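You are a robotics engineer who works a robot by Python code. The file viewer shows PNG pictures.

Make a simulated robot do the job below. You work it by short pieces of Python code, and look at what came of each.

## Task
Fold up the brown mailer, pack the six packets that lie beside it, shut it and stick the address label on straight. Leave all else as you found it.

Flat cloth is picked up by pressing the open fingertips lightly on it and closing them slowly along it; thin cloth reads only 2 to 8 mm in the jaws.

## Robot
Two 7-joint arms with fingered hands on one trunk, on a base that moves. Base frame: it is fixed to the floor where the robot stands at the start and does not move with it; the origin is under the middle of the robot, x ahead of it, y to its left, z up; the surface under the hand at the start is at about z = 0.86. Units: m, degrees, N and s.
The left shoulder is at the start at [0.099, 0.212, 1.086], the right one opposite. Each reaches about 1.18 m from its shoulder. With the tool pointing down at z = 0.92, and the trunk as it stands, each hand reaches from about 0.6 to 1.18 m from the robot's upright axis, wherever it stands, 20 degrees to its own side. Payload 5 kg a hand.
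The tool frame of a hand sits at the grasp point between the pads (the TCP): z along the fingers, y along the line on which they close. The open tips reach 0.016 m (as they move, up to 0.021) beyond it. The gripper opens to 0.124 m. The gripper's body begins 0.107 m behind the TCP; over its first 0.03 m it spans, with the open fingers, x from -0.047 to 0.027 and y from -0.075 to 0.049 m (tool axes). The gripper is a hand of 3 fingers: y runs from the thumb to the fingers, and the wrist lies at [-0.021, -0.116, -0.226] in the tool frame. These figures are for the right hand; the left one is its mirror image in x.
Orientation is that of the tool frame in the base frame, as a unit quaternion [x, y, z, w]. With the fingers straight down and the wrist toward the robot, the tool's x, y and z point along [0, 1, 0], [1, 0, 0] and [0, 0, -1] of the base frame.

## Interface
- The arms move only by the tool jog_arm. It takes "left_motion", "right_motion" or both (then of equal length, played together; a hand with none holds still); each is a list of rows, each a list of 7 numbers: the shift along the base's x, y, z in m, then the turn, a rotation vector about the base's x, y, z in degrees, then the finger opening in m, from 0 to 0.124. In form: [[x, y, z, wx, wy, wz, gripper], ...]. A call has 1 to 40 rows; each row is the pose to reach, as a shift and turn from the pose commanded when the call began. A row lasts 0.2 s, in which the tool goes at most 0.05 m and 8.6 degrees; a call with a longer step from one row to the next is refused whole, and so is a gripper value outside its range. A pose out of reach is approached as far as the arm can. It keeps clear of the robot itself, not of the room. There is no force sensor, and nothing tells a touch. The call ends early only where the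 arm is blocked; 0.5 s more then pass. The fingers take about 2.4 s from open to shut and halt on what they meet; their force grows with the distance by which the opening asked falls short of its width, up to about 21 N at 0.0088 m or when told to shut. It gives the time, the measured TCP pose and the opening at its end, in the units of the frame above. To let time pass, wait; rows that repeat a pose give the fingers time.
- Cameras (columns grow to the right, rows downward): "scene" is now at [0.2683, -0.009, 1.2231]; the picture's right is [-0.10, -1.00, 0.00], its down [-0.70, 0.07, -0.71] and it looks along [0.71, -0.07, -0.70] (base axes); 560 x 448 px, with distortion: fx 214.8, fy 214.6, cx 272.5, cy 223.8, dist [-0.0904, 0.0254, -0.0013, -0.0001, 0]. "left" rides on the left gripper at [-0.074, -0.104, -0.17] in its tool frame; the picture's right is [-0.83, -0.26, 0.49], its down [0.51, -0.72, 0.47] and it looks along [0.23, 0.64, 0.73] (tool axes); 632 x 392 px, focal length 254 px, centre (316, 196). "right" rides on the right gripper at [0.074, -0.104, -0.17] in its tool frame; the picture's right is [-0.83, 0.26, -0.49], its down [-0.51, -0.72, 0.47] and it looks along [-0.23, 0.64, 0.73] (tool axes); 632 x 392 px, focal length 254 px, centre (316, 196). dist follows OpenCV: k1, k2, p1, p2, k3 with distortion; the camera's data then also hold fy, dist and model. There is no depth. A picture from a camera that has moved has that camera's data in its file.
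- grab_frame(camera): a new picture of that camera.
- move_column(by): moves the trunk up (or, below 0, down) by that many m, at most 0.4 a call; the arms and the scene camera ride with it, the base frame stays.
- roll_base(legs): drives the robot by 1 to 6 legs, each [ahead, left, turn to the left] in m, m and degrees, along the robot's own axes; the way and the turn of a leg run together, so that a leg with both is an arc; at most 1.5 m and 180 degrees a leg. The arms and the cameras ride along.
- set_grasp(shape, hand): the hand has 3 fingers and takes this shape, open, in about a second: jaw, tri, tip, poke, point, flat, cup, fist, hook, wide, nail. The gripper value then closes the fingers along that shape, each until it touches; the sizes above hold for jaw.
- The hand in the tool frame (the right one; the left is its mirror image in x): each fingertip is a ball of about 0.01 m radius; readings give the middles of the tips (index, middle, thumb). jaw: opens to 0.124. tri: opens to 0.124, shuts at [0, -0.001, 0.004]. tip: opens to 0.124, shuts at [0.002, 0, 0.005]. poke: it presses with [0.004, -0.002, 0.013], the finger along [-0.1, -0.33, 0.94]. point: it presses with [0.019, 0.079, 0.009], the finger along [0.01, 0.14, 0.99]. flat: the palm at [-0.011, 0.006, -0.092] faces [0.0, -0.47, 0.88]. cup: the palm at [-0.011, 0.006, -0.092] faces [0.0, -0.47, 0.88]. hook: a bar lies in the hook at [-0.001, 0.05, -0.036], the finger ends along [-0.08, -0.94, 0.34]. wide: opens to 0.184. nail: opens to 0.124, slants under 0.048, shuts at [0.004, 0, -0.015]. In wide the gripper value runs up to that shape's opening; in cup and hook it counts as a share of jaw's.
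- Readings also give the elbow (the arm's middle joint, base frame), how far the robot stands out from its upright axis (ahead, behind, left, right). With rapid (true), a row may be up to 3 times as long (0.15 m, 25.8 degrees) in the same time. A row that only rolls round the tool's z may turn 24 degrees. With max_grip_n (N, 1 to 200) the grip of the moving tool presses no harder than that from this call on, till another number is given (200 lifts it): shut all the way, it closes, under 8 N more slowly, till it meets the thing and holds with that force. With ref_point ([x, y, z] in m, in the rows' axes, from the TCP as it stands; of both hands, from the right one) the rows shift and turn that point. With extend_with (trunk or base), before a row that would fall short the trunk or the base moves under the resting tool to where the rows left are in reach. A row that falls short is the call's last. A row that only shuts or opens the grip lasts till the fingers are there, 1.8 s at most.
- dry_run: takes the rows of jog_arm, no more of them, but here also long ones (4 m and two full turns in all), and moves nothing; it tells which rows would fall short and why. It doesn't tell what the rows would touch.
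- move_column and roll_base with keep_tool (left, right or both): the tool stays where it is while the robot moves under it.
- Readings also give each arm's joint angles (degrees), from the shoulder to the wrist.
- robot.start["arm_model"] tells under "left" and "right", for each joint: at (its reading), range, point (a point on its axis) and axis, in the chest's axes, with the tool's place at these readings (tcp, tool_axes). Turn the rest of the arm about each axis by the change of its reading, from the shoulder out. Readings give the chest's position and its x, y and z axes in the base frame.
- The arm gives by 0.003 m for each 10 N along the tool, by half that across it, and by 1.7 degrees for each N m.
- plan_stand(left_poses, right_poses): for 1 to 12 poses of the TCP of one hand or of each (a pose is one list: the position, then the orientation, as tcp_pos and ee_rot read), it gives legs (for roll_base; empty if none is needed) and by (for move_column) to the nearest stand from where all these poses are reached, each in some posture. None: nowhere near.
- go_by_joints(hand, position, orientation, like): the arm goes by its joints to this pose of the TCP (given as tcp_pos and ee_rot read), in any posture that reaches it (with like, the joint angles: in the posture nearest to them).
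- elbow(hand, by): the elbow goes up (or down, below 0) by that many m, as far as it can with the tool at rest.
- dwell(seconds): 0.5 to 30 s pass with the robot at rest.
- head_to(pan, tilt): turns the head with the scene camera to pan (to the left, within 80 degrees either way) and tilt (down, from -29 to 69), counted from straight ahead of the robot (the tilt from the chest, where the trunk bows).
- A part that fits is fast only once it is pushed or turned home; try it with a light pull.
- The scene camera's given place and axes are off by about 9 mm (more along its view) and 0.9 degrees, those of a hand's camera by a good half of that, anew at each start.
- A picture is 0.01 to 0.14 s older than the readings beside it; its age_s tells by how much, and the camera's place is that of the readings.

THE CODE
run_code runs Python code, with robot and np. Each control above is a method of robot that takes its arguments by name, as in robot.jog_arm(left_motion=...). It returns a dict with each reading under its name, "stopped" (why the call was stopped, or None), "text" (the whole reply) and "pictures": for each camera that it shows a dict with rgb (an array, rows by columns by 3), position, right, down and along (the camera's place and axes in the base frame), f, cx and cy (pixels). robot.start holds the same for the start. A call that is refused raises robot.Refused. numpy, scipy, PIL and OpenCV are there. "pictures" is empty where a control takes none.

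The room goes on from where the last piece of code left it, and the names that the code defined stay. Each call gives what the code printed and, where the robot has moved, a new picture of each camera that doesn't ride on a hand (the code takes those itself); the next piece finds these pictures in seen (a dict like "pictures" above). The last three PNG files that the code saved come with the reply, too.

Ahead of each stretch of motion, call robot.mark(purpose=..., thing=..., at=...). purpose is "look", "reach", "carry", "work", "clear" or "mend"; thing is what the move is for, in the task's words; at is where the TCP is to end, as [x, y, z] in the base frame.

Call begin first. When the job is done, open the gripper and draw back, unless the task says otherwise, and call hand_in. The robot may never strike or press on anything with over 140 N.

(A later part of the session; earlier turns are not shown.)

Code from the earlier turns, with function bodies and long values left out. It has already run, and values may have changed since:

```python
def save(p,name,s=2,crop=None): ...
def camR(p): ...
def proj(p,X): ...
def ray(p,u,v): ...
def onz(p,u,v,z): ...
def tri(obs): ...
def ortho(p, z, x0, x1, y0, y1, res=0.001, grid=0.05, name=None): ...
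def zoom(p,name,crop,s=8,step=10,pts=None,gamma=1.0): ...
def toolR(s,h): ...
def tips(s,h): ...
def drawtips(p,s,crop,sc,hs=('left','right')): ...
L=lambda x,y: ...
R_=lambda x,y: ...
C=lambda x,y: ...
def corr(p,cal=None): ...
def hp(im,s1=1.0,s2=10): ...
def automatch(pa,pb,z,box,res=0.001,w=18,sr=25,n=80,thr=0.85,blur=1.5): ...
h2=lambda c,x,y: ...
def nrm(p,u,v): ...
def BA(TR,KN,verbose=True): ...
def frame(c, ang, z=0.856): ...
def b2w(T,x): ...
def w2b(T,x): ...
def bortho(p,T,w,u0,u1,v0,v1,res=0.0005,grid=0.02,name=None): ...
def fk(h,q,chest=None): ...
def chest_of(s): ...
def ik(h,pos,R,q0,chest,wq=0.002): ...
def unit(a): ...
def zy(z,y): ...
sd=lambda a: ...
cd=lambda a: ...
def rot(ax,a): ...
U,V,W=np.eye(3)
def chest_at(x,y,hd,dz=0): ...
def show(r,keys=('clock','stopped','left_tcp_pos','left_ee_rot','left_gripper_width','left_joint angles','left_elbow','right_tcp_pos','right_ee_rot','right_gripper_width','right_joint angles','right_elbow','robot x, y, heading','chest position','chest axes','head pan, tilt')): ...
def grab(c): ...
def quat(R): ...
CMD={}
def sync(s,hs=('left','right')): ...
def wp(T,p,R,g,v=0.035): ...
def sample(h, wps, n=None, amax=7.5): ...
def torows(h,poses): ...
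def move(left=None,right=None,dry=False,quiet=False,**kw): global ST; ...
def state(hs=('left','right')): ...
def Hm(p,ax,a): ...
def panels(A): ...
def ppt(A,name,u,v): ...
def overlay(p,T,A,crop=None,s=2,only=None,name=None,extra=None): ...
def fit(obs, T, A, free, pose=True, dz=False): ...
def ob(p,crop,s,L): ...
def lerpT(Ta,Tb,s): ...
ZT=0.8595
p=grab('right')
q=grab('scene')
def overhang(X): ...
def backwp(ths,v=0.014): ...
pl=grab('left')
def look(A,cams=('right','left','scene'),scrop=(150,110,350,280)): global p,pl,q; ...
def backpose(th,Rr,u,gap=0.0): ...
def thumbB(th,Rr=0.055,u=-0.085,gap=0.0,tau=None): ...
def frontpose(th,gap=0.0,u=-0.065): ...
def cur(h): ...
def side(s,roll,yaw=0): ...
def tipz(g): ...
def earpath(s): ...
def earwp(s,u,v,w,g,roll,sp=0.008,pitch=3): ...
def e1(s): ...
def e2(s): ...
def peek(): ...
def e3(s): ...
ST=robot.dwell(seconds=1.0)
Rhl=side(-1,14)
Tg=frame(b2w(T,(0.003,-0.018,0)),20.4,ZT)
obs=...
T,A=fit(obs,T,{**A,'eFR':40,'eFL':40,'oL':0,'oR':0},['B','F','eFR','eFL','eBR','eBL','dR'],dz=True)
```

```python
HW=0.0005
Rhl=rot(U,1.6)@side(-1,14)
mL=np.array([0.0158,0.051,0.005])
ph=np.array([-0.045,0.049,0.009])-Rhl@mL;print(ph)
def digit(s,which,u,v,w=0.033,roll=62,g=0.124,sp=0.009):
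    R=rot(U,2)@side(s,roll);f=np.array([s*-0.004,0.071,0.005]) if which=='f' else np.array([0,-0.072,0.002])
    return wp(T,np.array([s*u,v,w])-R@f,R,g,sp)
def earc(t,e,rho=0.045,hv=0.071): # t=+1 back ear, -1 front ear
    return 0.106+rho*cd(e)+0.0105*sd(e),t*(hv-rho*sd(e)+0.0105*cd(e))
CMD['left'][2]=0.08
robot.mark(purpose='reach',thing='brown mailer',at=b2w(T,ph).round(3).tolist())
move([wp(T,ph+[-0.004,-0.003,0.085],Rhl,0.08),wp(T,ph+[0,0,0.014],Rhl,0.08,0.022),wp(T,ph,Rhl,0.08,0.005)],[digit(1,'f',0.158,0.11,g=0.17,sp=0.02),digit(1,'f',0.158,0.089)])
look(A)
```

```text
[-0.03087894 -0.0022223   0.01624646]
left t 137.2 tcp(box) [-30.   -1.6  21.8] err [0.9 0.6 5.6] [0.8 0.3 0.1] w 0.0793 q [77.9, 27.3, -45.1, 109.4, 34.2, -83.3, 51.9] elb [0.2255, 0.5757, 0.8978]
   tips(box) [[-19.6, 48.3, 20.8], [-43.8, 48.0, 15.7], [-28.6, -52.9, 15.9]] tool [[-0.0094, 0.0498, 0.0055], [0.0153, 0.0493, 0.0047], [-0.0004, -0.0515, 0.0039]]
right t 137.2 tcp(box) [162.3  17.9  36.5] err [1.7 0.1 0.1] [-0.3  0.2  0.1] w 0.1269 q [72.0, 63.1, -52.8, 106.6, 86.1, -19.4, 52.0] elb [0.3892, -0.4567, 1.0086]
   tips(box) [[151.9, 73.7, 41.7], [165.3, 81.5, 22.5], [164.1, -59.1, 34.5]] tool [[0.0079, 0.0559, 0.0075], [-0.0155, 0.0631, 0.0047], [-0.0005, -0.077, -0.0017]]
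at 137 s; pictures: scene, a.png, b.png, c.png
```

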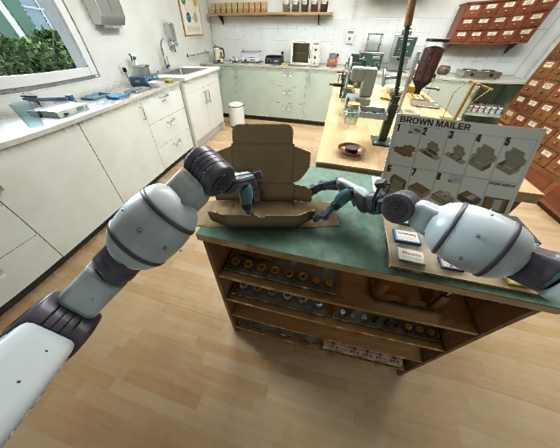

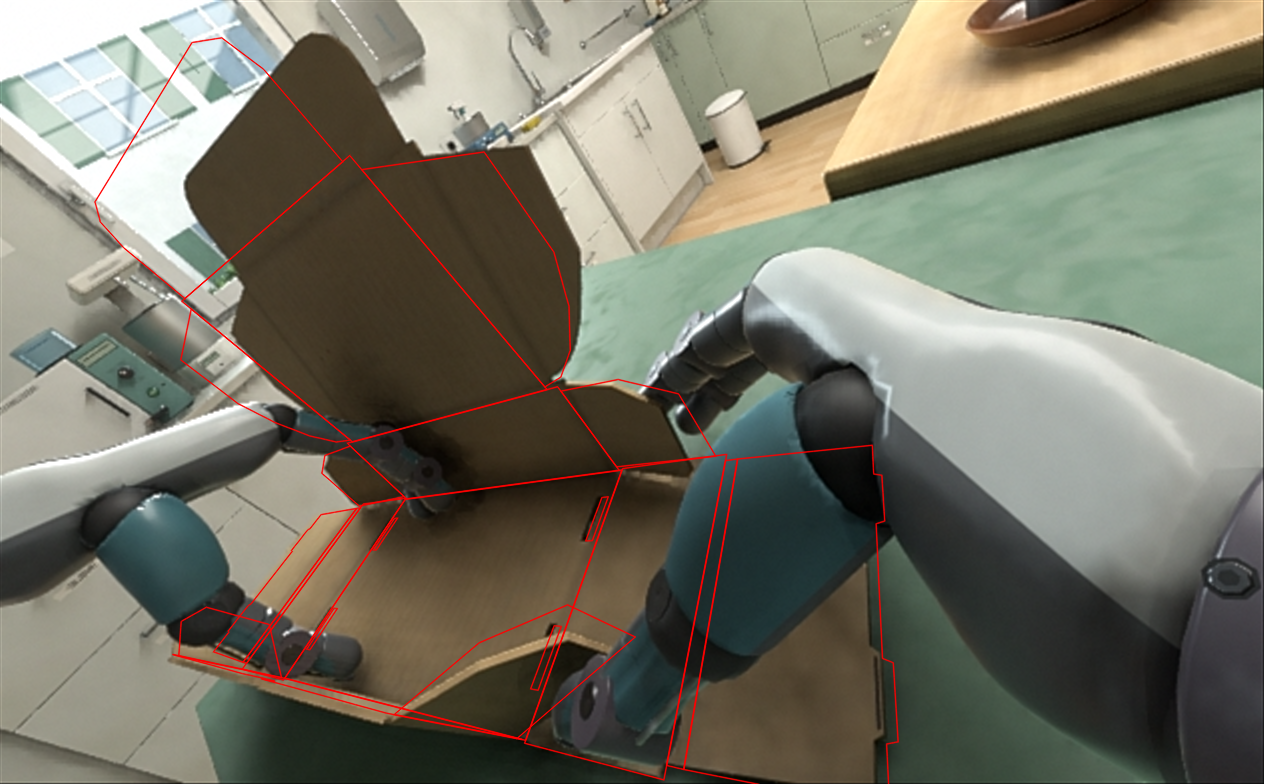

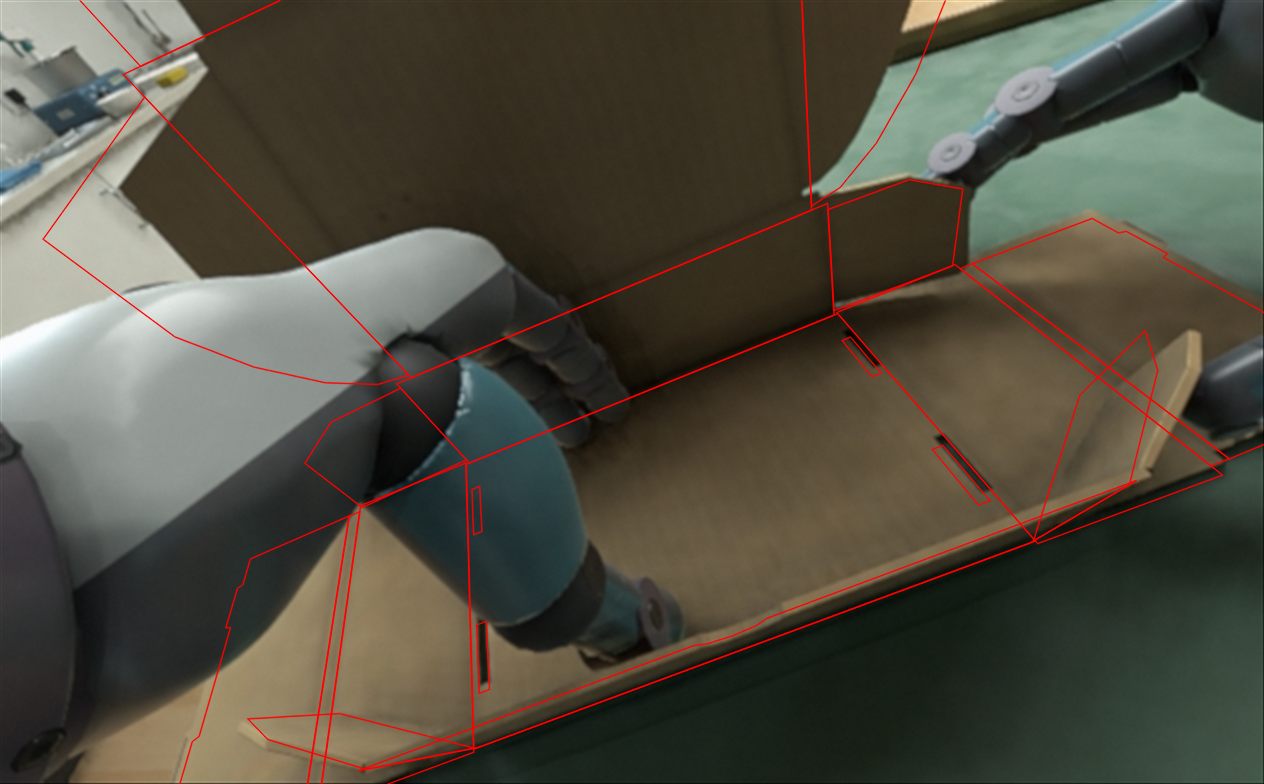

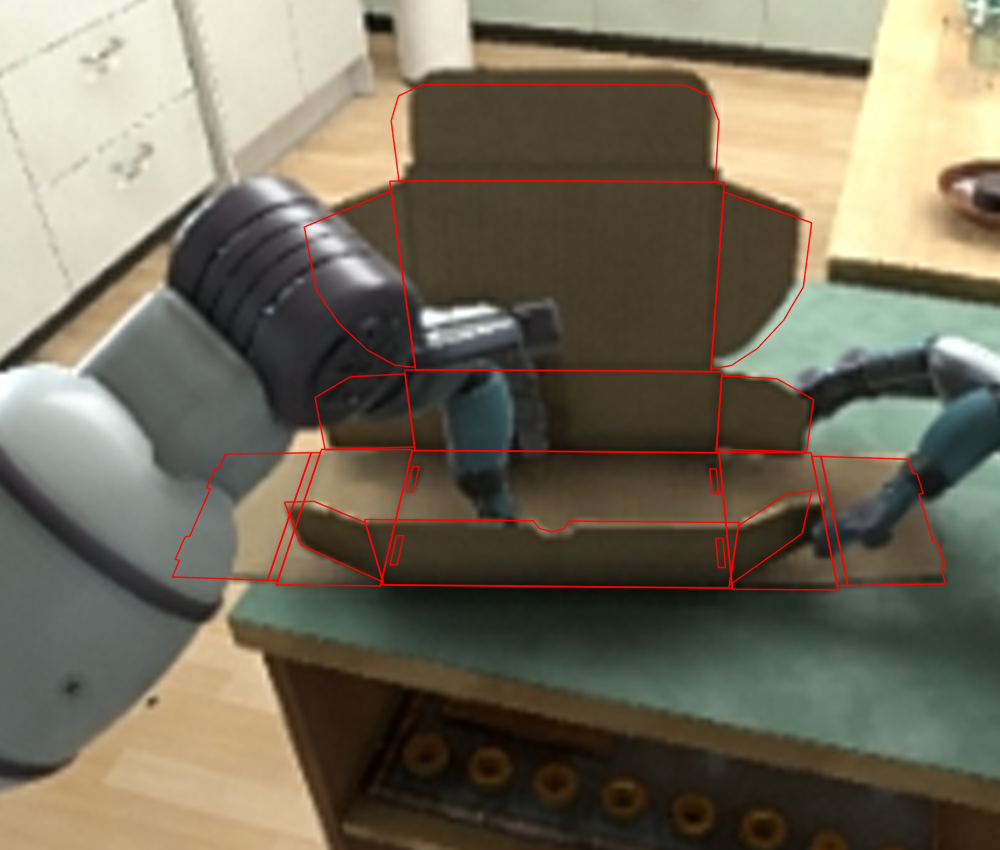

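```python
def digit(s,which,u,v,w=0.033,roll=62,g=0.134,sp=0.009):
    R=rot(U,2)@side(s,roll);f=np.array([s*-0.004,0.0765,0.001]) if which=='f' else np.array([0,-0.077,-0.001])
    return wp(T,np.array([s*u,v,w])-R@f,R,g,sp)
robot.mark(purpose='work',thing='brown mailer',at=b2w(T,(0.082,-0.035,0.033)).round(3).tolist())
Rw=[digit(1,'f',*earc(1,e,0.047,0.077),roll=np.interp(e,[60,140],[62,54])) for e in (5,25,45,65,85,105,122,138)]
move(right=Rw);A.update(B=72,eBR=135);look(A)
```

```text
right t 140.9 tcp(box) [ 77.6 -39.9  34.9] err [ 1.1 -1.   0.7] [0.2 0.1 0.1] w 0.134 q [67.5, 56.6, -47.6, 118.2, 49.9, -34.5, 80.5] elb [0.3919, -0.427, 0.9644]
   tips(box) [[71.7, 35.9, 44.8], [84.8, 36.6, 25.0], [79.2, -116.9, 32.3]] tool [[0.0091, 0.0761, 0.0006], [-0.0147, 0.076, 0.0015], [-0.0005, -0.0771, -0.0013]]
at 141 s; pictures: scene, a.png, b.png, c.png
```

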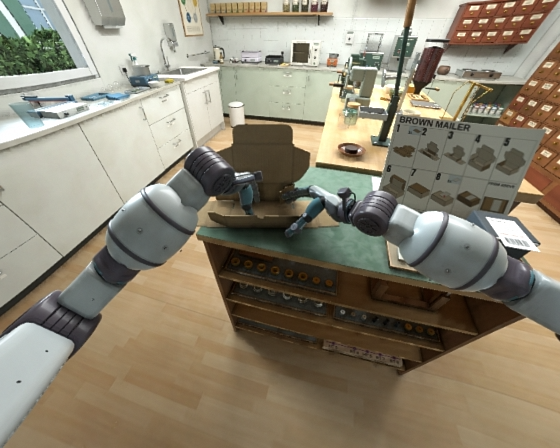

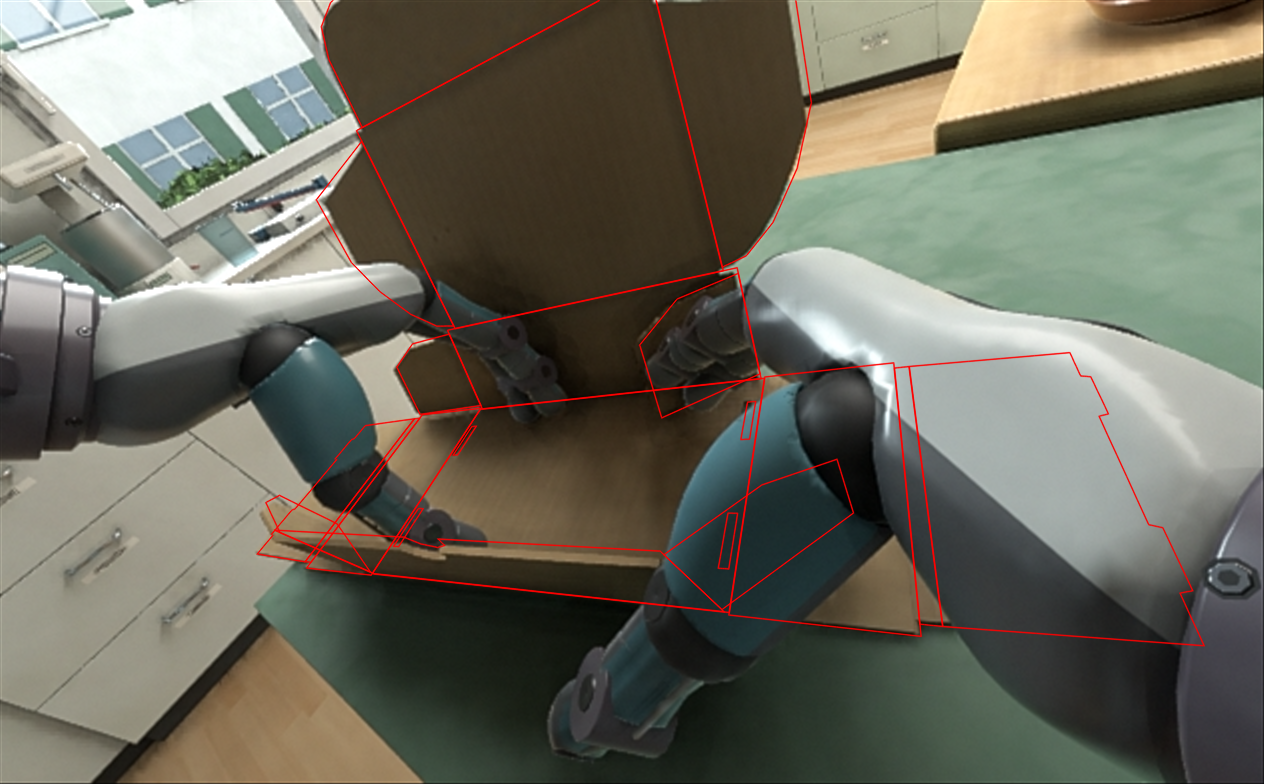

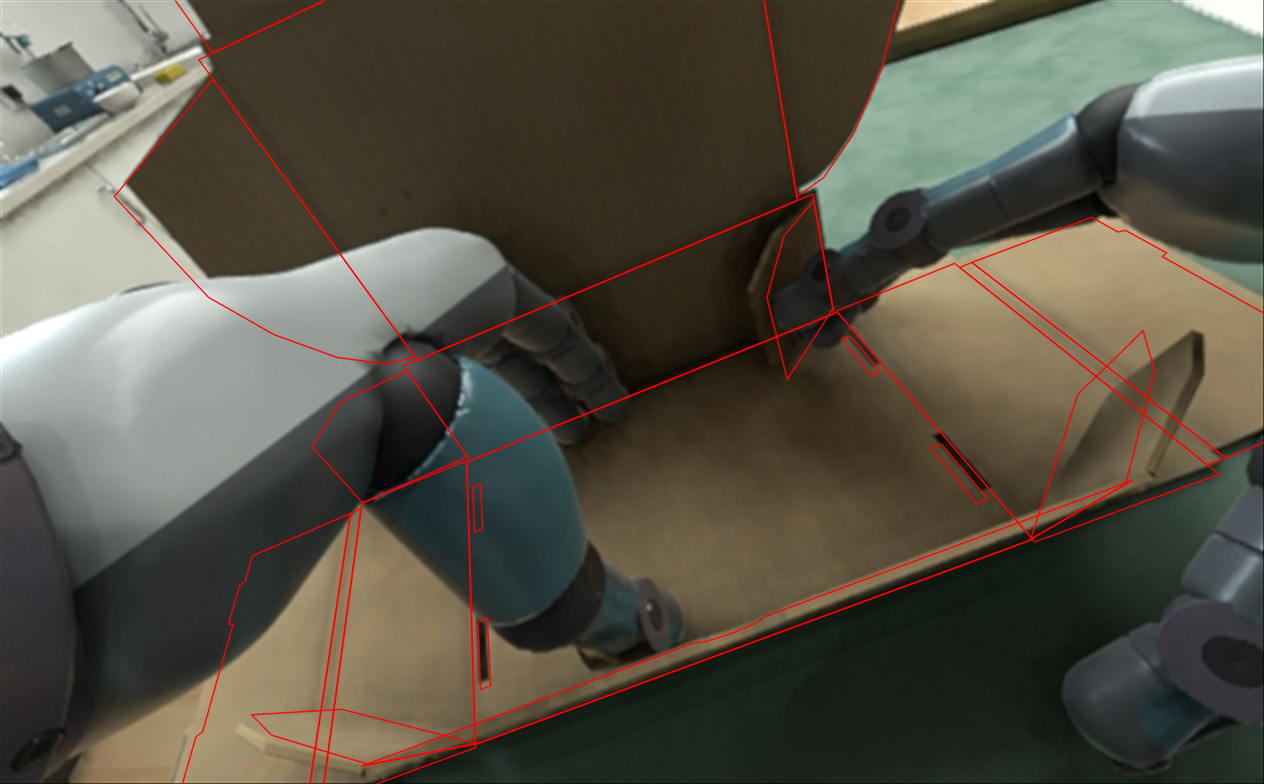

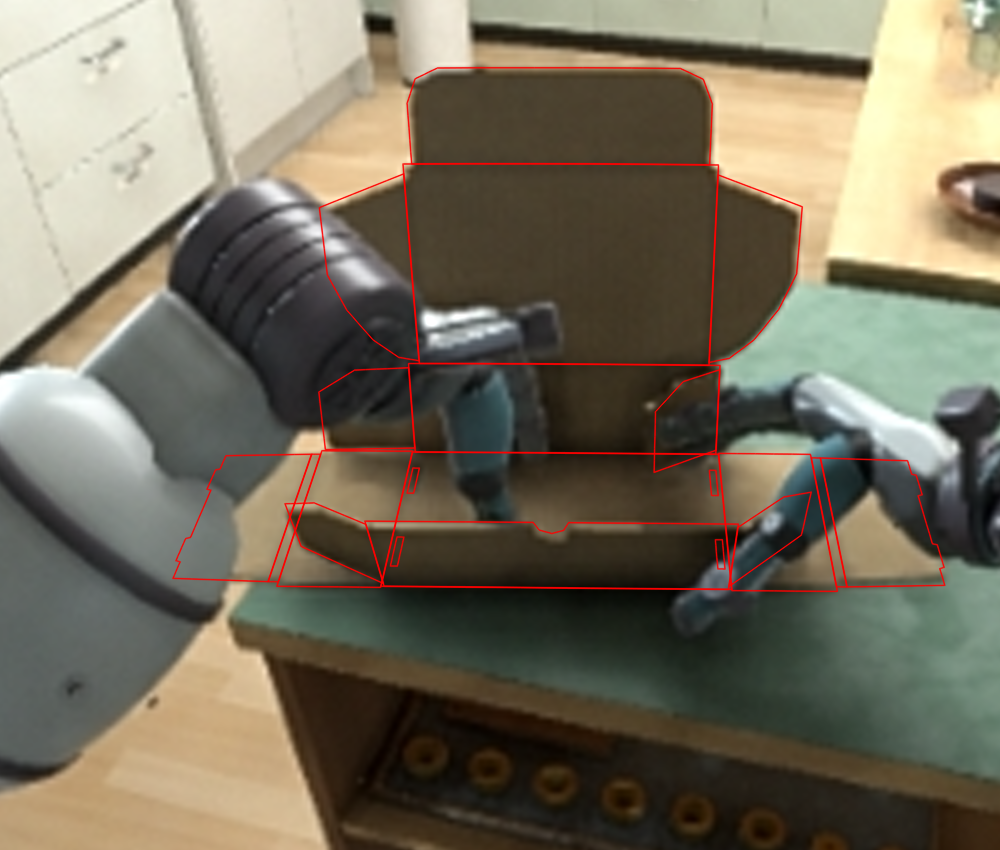

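```python
move(right=[digit(1,'f',*earc(1,148,0.048,0.077),roll=53,sp=0.005)]);pm=grab('left')
Rw=[digit(1,'f',*earc(1,125,0.048,0.077),roll=55,sp=0.012),digit(1,'f',0.11,0.03,roll=58,sp=0.015),digit(1,'f',0.15,0.033,sp=0.02),digit(1,'t',0.156,-0.085,w=0.03,sp=0.02),digit(1,'t',0.152,-0.062,w=0.03,sp=0.012)]
move(right=Rw);A.update(eBR=90,eFR=35);look(A,('right','left'));overlay(pm,T,{**A,'eBR':150},(330,60,500,230),5,name='c.png');
```

```text
right t 141.9 tcp(box) [ 70.6 -35.   35.2] err [ 1.3 -1.1  1.1] [-0.1  0.1  0.1] w 0.1352 q [68.6, 55.3, -47.9, 117.8, 49.3, -36.6, 80.4] elb [0.3981, -0.4162, 0.9608]
   tips(box) [[64.9, 40.7, 43.6], [78.0, 41.4, 25.1], [72.1, -112.1, 33.0]] tool [[0.008, 0.076, 0.0009], [-0.0147, 0.076, 0.0015], [-0.0005, -0.0771, -0.0013]]
right t 144.4 tcp(box) [151.   15.3  31.9] err [-0.1  0.3 -0.3] [ 0.1 -0.1  0. ] w 0.1352 q [72.1, 62.3, -53.8, 106.9, 82.1, -18.9, 54.9] elb [0.389, -0.4532, 1.0064]
   tips(box) [[146.0, 91.0, 42.4], [156.5, 91.7, 21.0], [151.1, -62.5, 29.0]] tool [[0.0092, 0.076, 0.0007], [-0.0147, 0.076, 0.0015], [-0.0001, -0.0778, 0.0]]
at 144 s; pictures: scene, a.png, b.png, c.png
```

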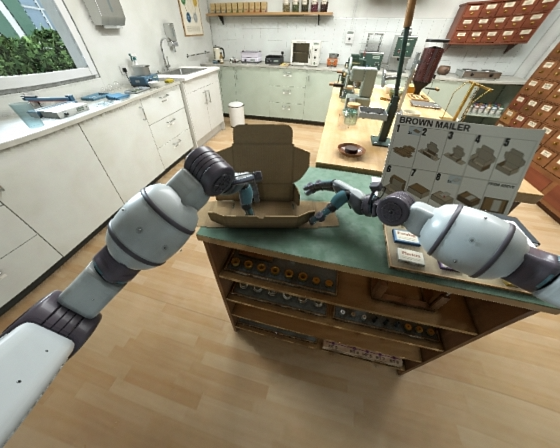

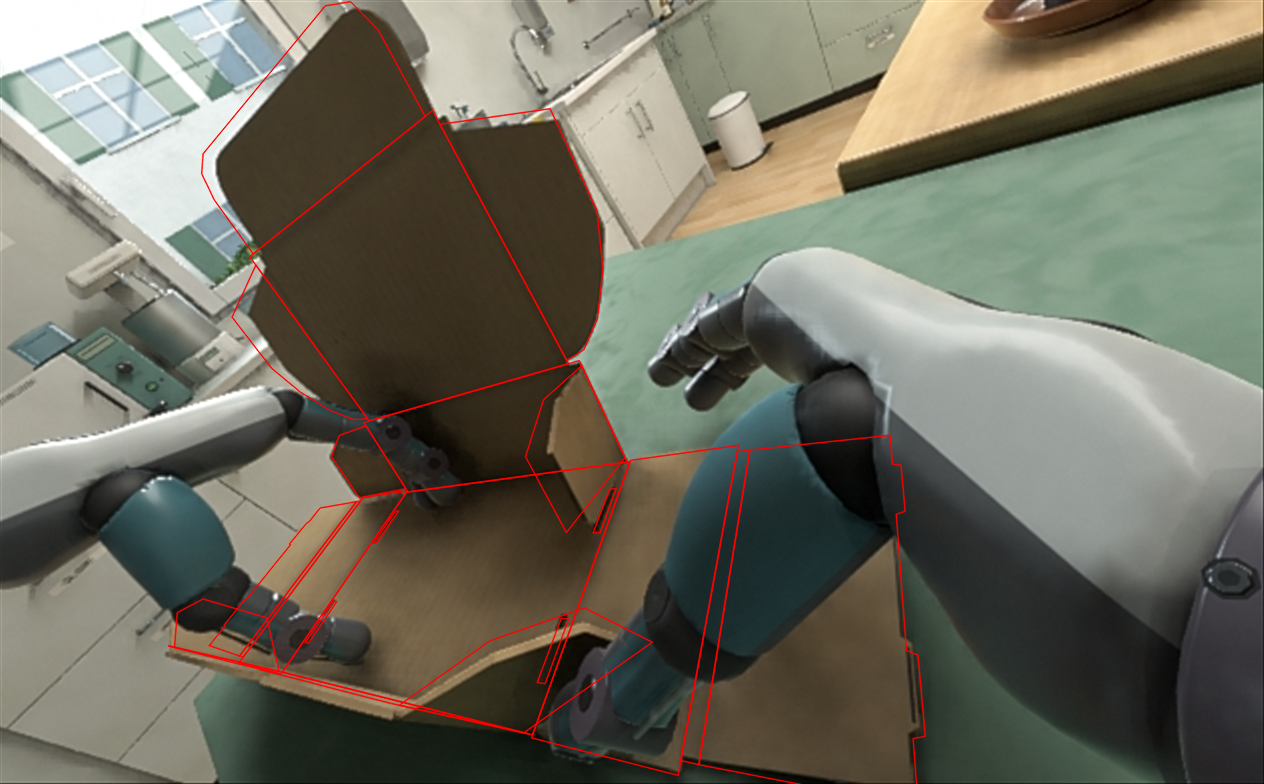

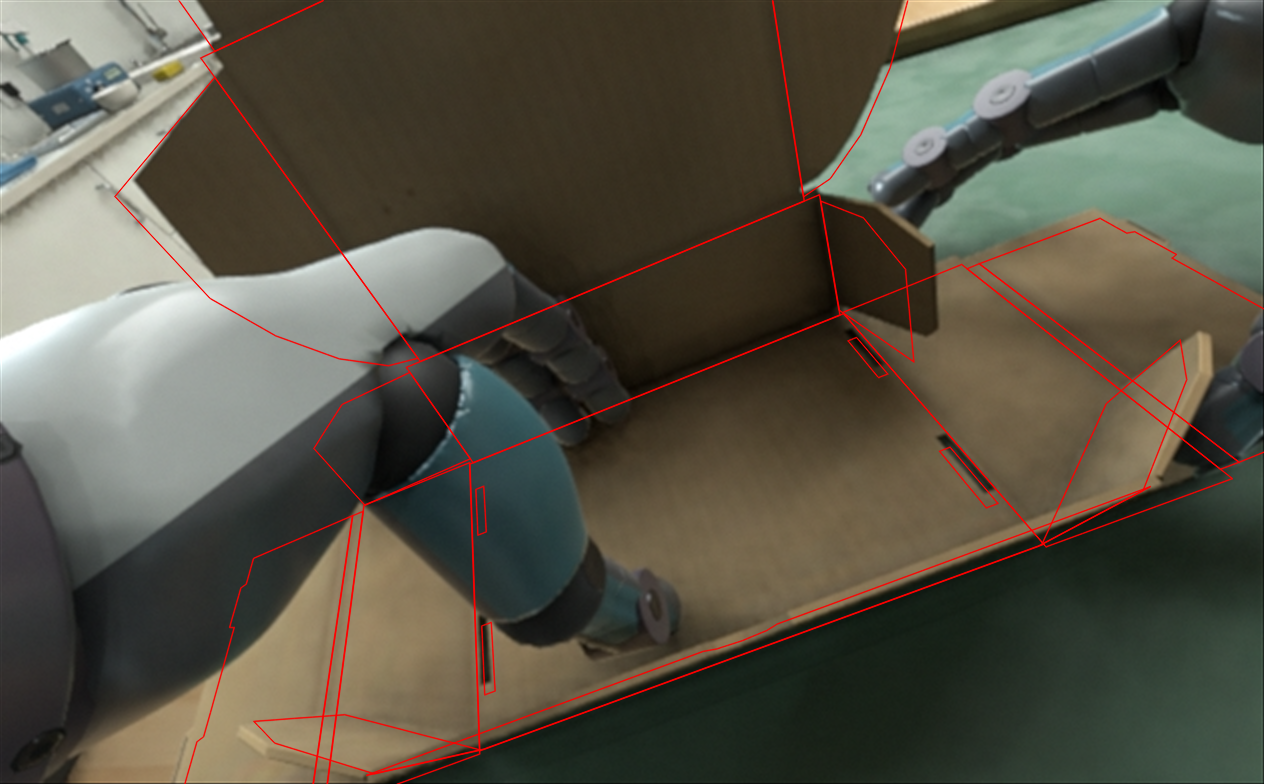

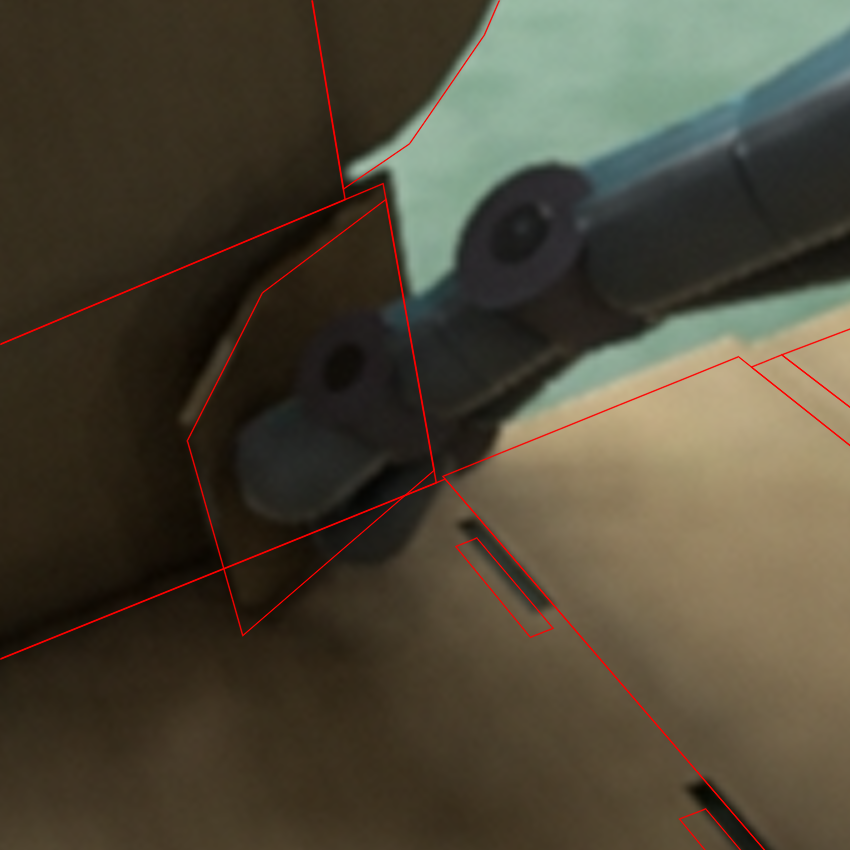

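```python
def both(s,u,v,w=0.032,roll=58,g=0.074,sp=0.009):
    R=rot(U,2)@side(s,roll);return wp(T,np.array([s*u,v,w])-R@[0,0,0.004],R,g,sp)
robot.mark(purpose='work',thing='brown mailer',at=b2w(T,(0.062,0.002,0.035)).round(3).tolist())
move(right=[both(1,0.162,0.002,g=0.11),both(1,0.164,-0.016)],quiet=True)
move(right=[both(1,0.152,0.003),both(1,0.135,0.008),both(1,0.11,0.004,roll=56),both(1,0.085,0.003,roll=54),both(1,0.062,0.003,roll=53,sp=0.007)])
A.update(B=70,eBR=155,eFR=155,F=76);look(A,('right','left'))
```

```text
right t 149.4 tcp(box) [66.1  2.3 35.2] err [ 0.9 -0.6  0.8] [ 0.1  0.4 -0.1] w 0.0723 q [73.1, 53.3, -51.1, 112.4, 52.2, -35.3, 77.9] elb [0.4181, -0.4015, 0.9664]
   tips(box) [[56.9, 48.2, 40.8], [71.8, 49.3, 20.1], [63.2, -45.0, 32.2]] tool [[0.0087, 0.0461, 0.0051], [-0.0168, 0.0464, 0.0055], [0.0007, -0.0474, 0.003]]
at 149 s; pictures: scene, a.png, b.png
```

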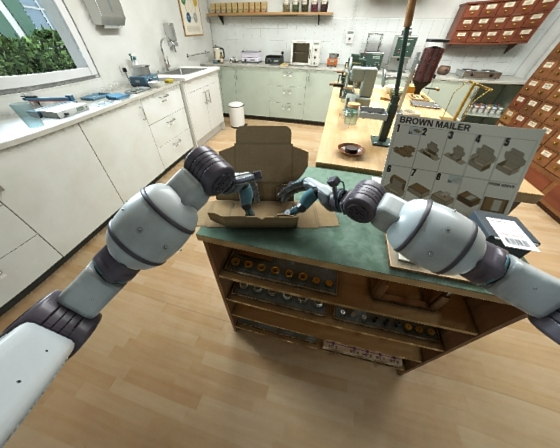

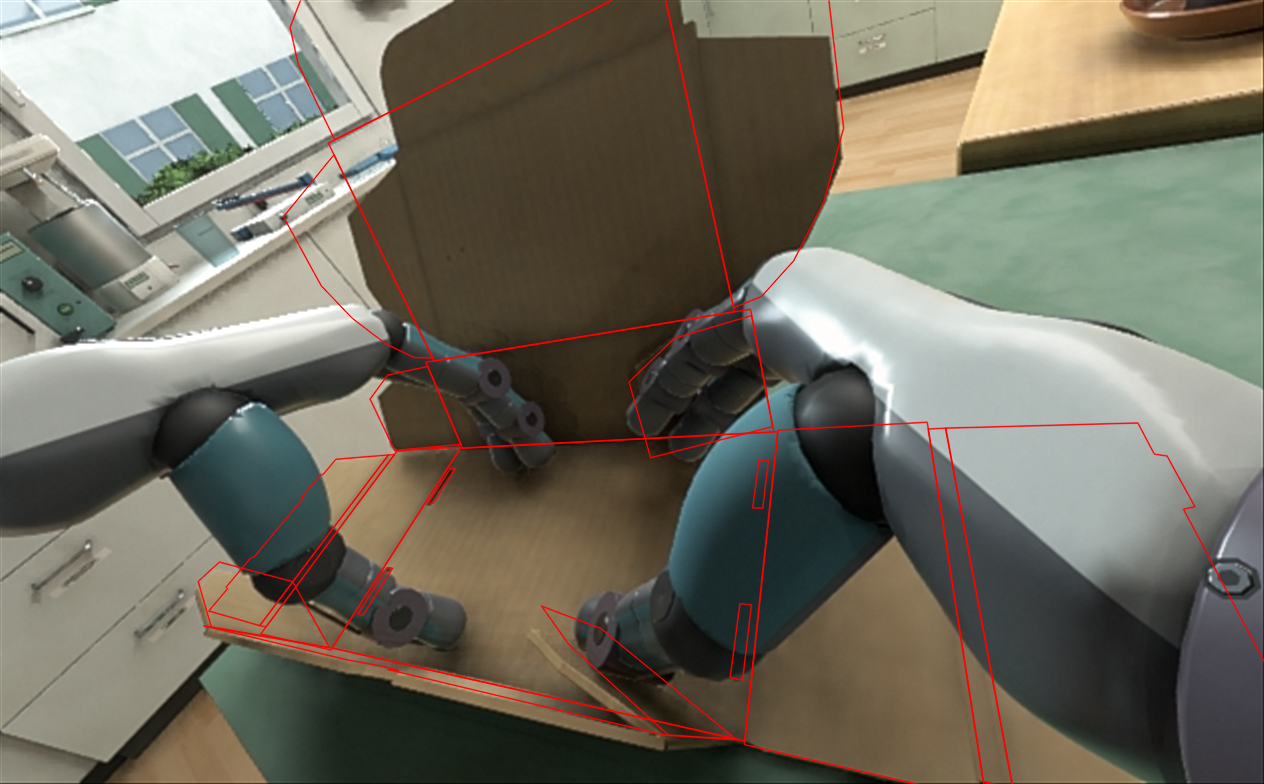

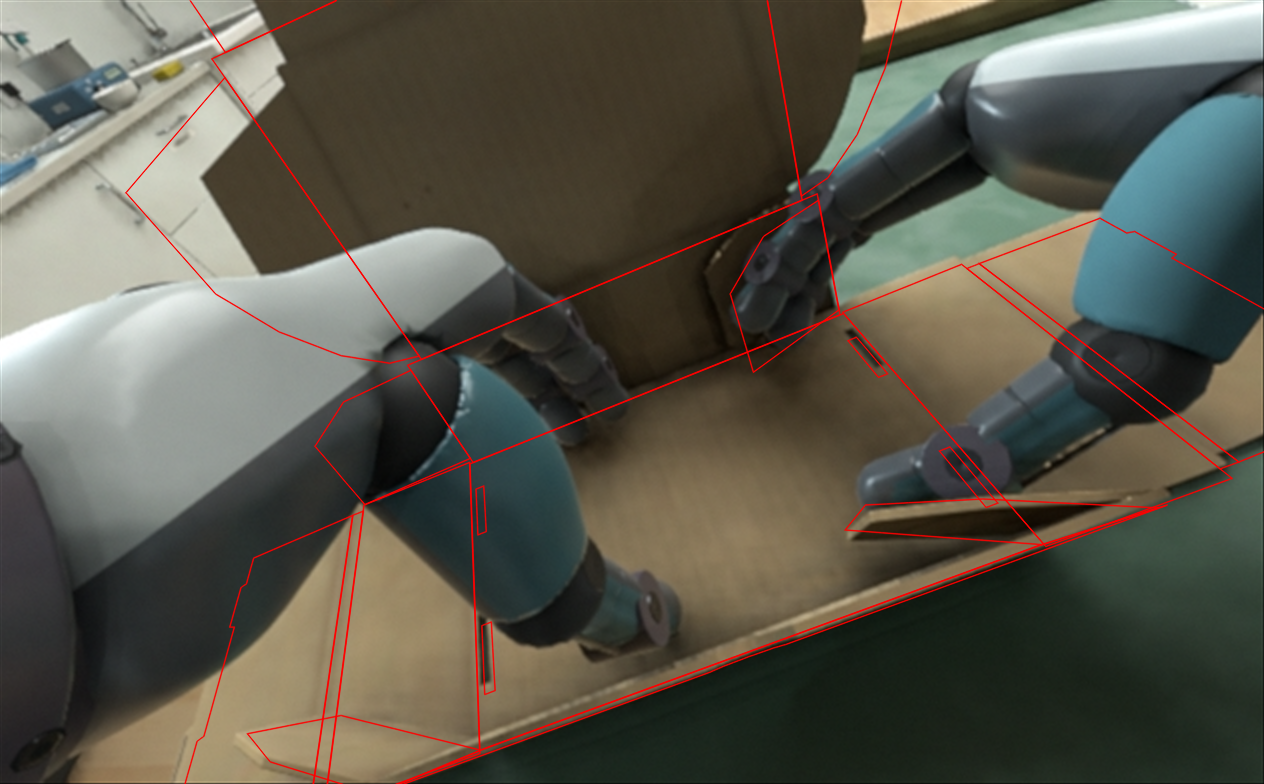

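```python
robot.dwell(seconds=1.5)
robot.mark(purpose='clear',thing='brown mailer',at=b2w(T,(0.15,-0.005,0.09)).round(3).tolist())
move(right=[both(1,0.10,0.003,roll=55,sp=0.015),both(1,0.14,0.0,w=0.04,roll=52,sp=0.02),both(1,0.155,-0.01,w=0.10,roll=35,g=0.06,sp=0.03)])
A.update(B=70,eBR=85,eFR=90,F=79);look(A,('right','left'))
```

```text
right t 152.8 tcp(box) [157.6 -12.3 102.3] err [ 0.4 -2.2 -1. ] [-0.3  0.2  0. ] w 0.0607 q [85.5, 62.8, -53.2, 118.1, 60.3, -53.0, 71.1] elb [0.4229, -0.4445, 1.0554]
   tips(box) [[147.9, 27.5, 104.9], [168.3, 29.4, 90.4], [154.9, -51.3, 97.9]] tool [[0.0087, 0.0398, 0.0045], [-0.0163, 0.0413, 0.0046], [0.0004, -0.0391, 0.0042]]
at 153 s; pictures: scene, a.png, b.png
```

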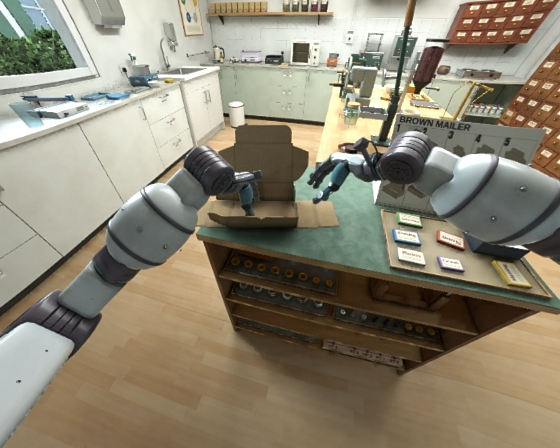

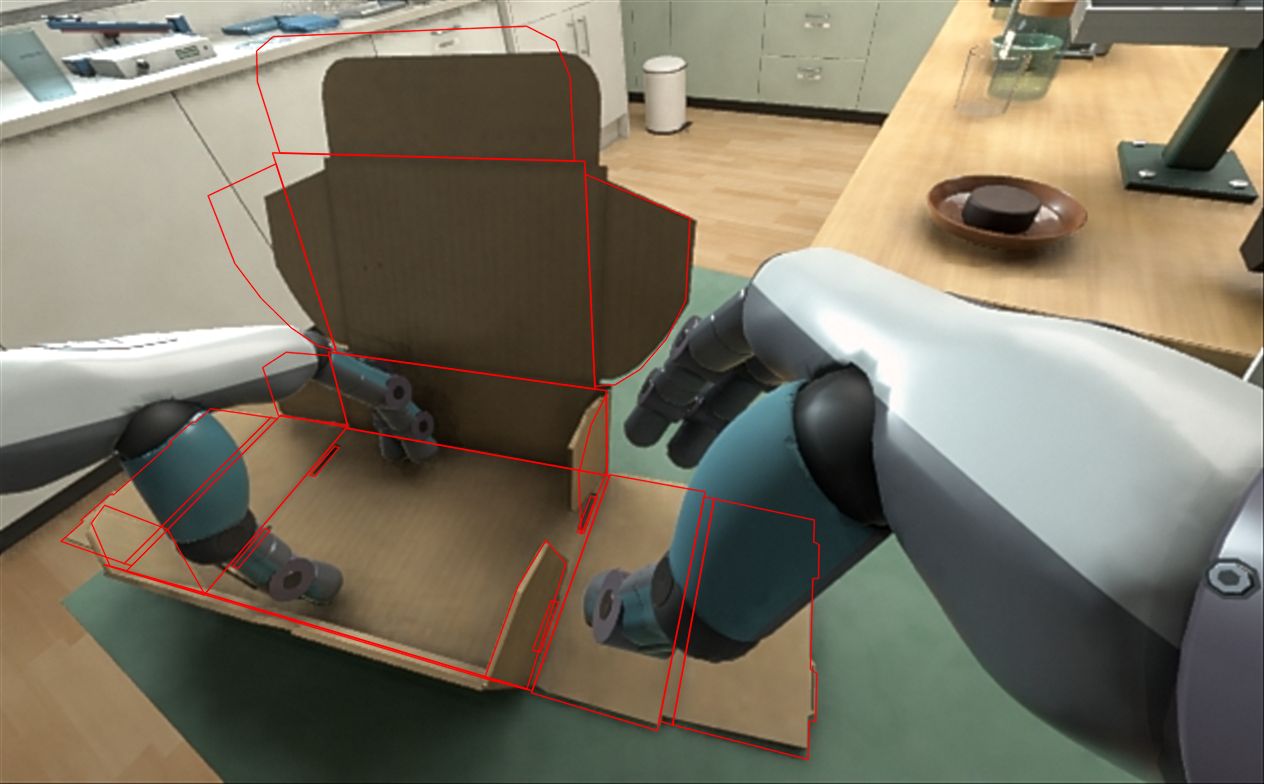

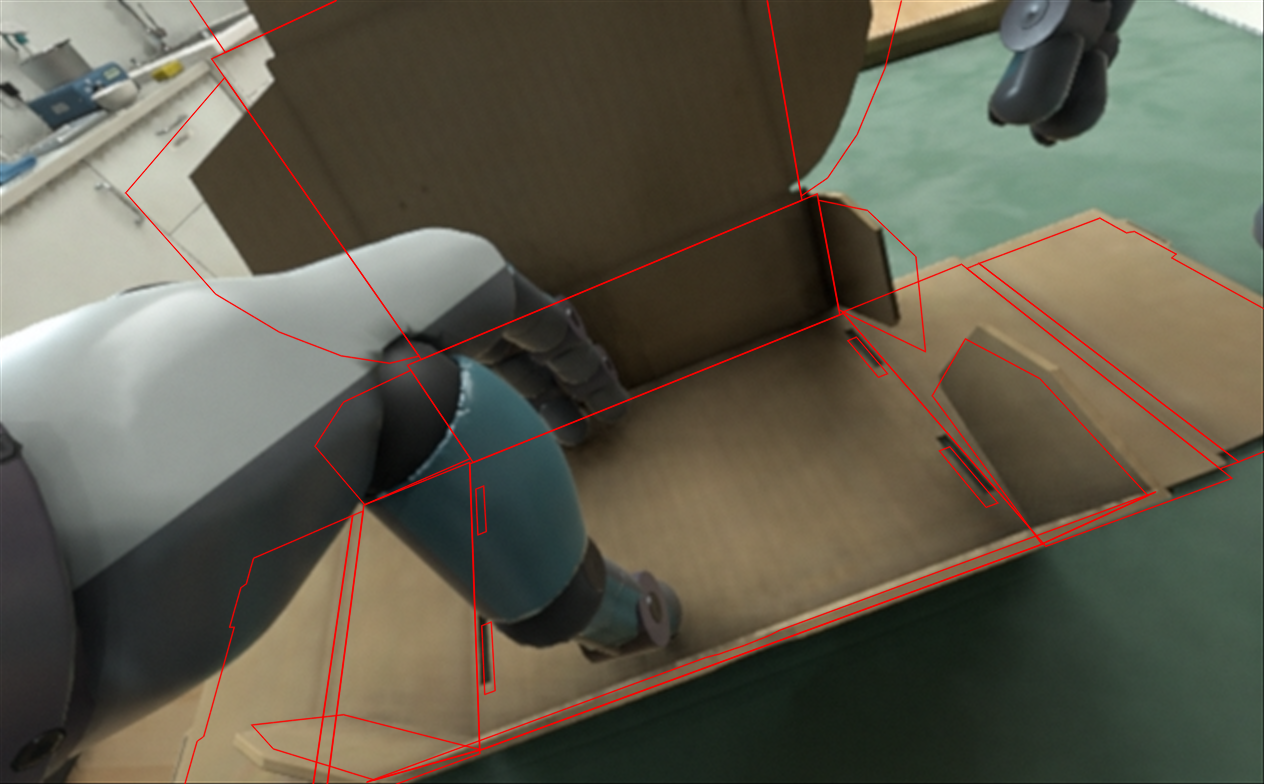

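```python
def digit(s,which,u,v,w=0.033,roll=62,g=0.134,sp=0.009):
    R=rot(U,2)@side(s,roll);y=np.interp(g,[0.06,0.124,0.134,0.17,0.184],[0.04,0.0715,0.0765,0.095,0.102]);z=tipz(g)
    f=np.array([s*-0.004,y,z+0.001]) if which=='f' else np.array([0,-y,z-0.001])
    return wp(T,np.array([s*u,v,w])-R@f,R,g,sp)
Rhr=rot(U,2.0)@side(1,14)
mR=np.array([-0.016,0.041,0.005]);phr=np.array([0.055,0.033,0.009])-Rhr@mR;print(phr)
pc_,Rc=cur('left')
Lw1=[wp(T,pc_+[-0.01,0,0.04],Rc,0.08,0.025),wp(T,pc_+[-0.03,-0.005,0.09],Rc,0.08),wp(T,(-0.15,-0.005,0.12),side(-1,38),0.13)]
Lw2=[digit(-1,'f',0.215,0.107,w=0.065,roll=56,g=0.17,sp=0.03),digit(-1,'f',0.185,0.107,w=0.04,g=0.17,sp=0.02),digit(-1,'f',0.158,0.106,g=0.17,sp=0.015)]
Rw=[wp(T,phr+[0.03,-0.003,0.10],Rhr,0.06),wp(T,phr+[0.005,0,0.06],Rhr,0.06,0.025),wp(T,phr+[0,0,0.014],Rhr,0.06,0.022),wp(T,phr,Rhr,0.06,0.005)]
robot.mark(purpose='reach',thing='brown mailer',at=b2w(T,phr).round(3).tolist())
move(Lw1,quiet=True);move(Lw2,Rw)
A.update(B=60,eBR=92,eFR=90,F=76);look(A,('right','left'))
```

```text
[ 0.04068488 -0.00827943  0.01628604]
left t 158.5 tcp(box) [-146.1    9.6   28.4] err [ 0.1 -1.5  0.5] [ 0.1  0.  -0.3] w 0.1695 q [56.9, 29.9, -14.4, 97.3, 78.8, -57.5, 29.5] elb [0.0961, 0.5675, 0.8165]
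   tips(box) [[-152.7, 103.2, 44.8], [-162.6, 103.3, 22.3], [-157.8, -87.0, 30.3]] tool [[-0.0081, 0.0941, -0.0123], [0.0164, 0.0934, -0.0105], [0.0004, -0.0965, -0.0125]]
right t 158.5 tcp(box) [41.4 -8.  22.1] err [0.7 0.2 5.8] [0.2 0.2 0. ] w 0.0603 q [92.7, 43.1, -66.4, 115.0, 38.8, -76.7, 77.0] elb [0.5046, -0.302, 1.0158]
   tips(box) [[31.9, 31.8, 21.4], [55.5, 31.6, 15.9], [40.6, -49.3, 16.9]] tool [[0.0087, 0.0398, 0.0045], [-0.0156, 0.0394, 0.004], [-0.0001, -0.0414, 0.0037]]
at 159 s; pictures: scene, a.png, b.png
```

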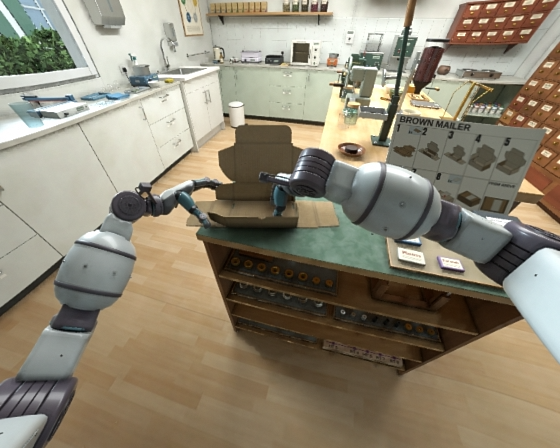

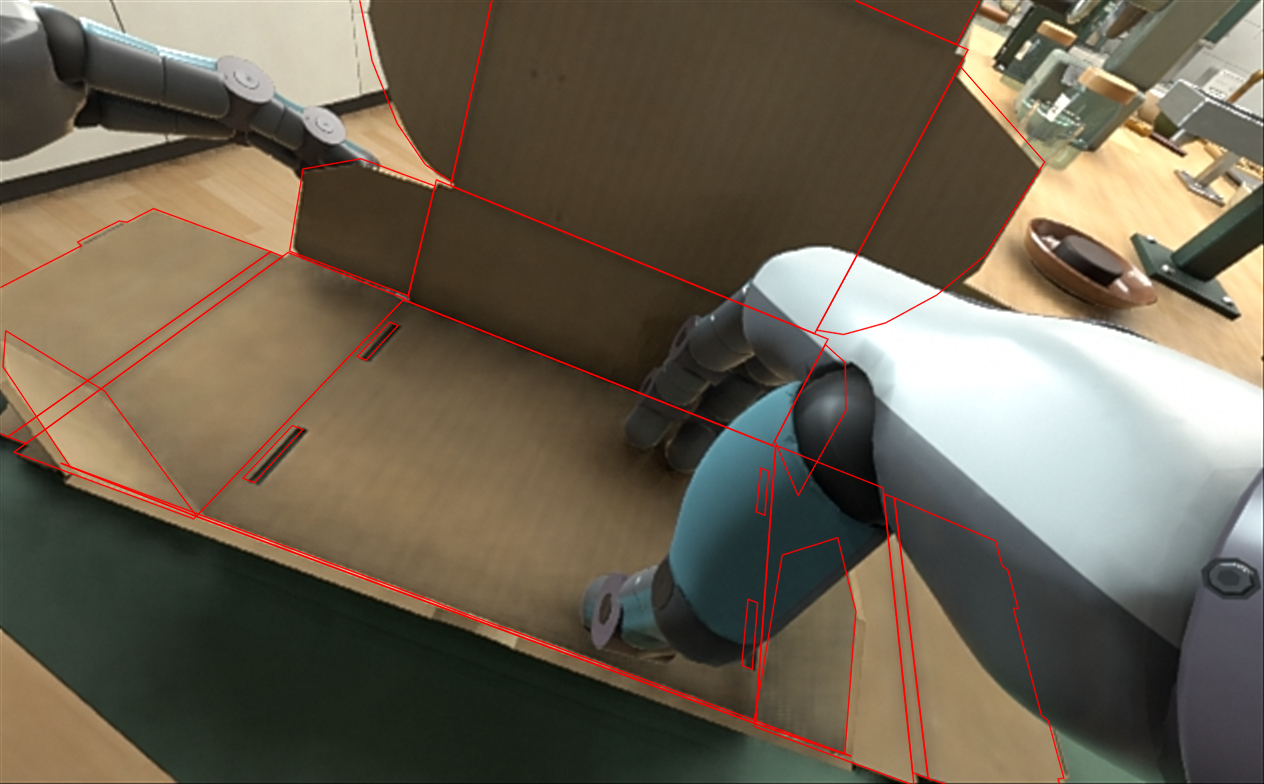

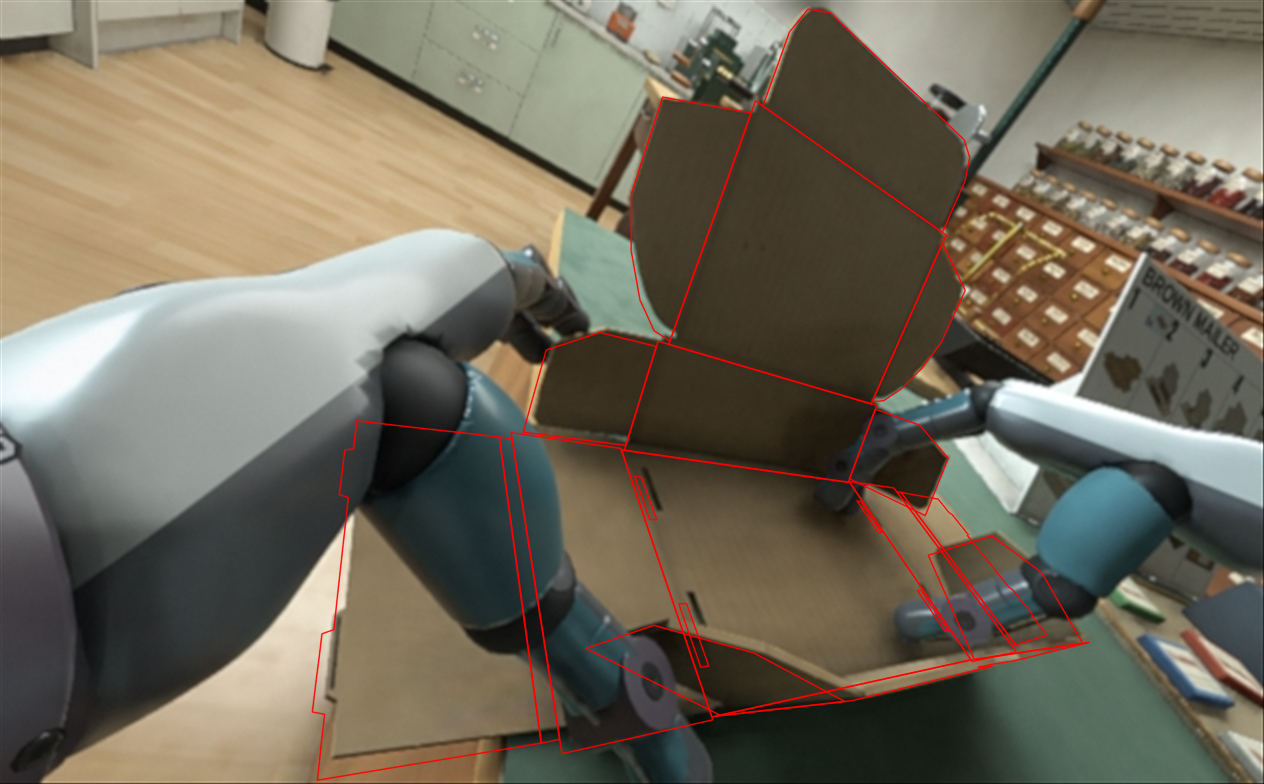

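```python
print(A); print(cur('left')); print(cur('right'))
look(A)
```

```text
{'B': 60, 'lid': 4, 'dR': np.float64(-1.0026780062436256), 'eBR': 92, 'eBL': np.float64(3.6116528591405825), 'F': 76, 'eFR': 90, 'dL': 8, 'eFL': np.float64(26.541709453670343), 'oL': 0, 'oR': 0}
(array([-0.14619656,  0.0111188 ,  0.02793989]), array([[-4.69471563e-01,  8.68383477e-17,  8.82947593e-01],
       [ 3.08144266e-02,  9.99390827e-01,  1.63843213e-02],
       [-8.82409725e-01,  3.48994967e-02, -4.69185573e-01]]))
(array([ 0.04068488, -0.00827943,  0.01628604]), array([[-9.70295726e-01, -7.61219587e-17, -2.41921896e-01],
       [-8.44295240e-03,  9.99390827e-01,  3.38628325e-02],
       [ 2.41774523e-01,  3.48994967e-02, -9.69704648e-01]]))
at 159 s; pictures: a.png, b.png, c.png
```

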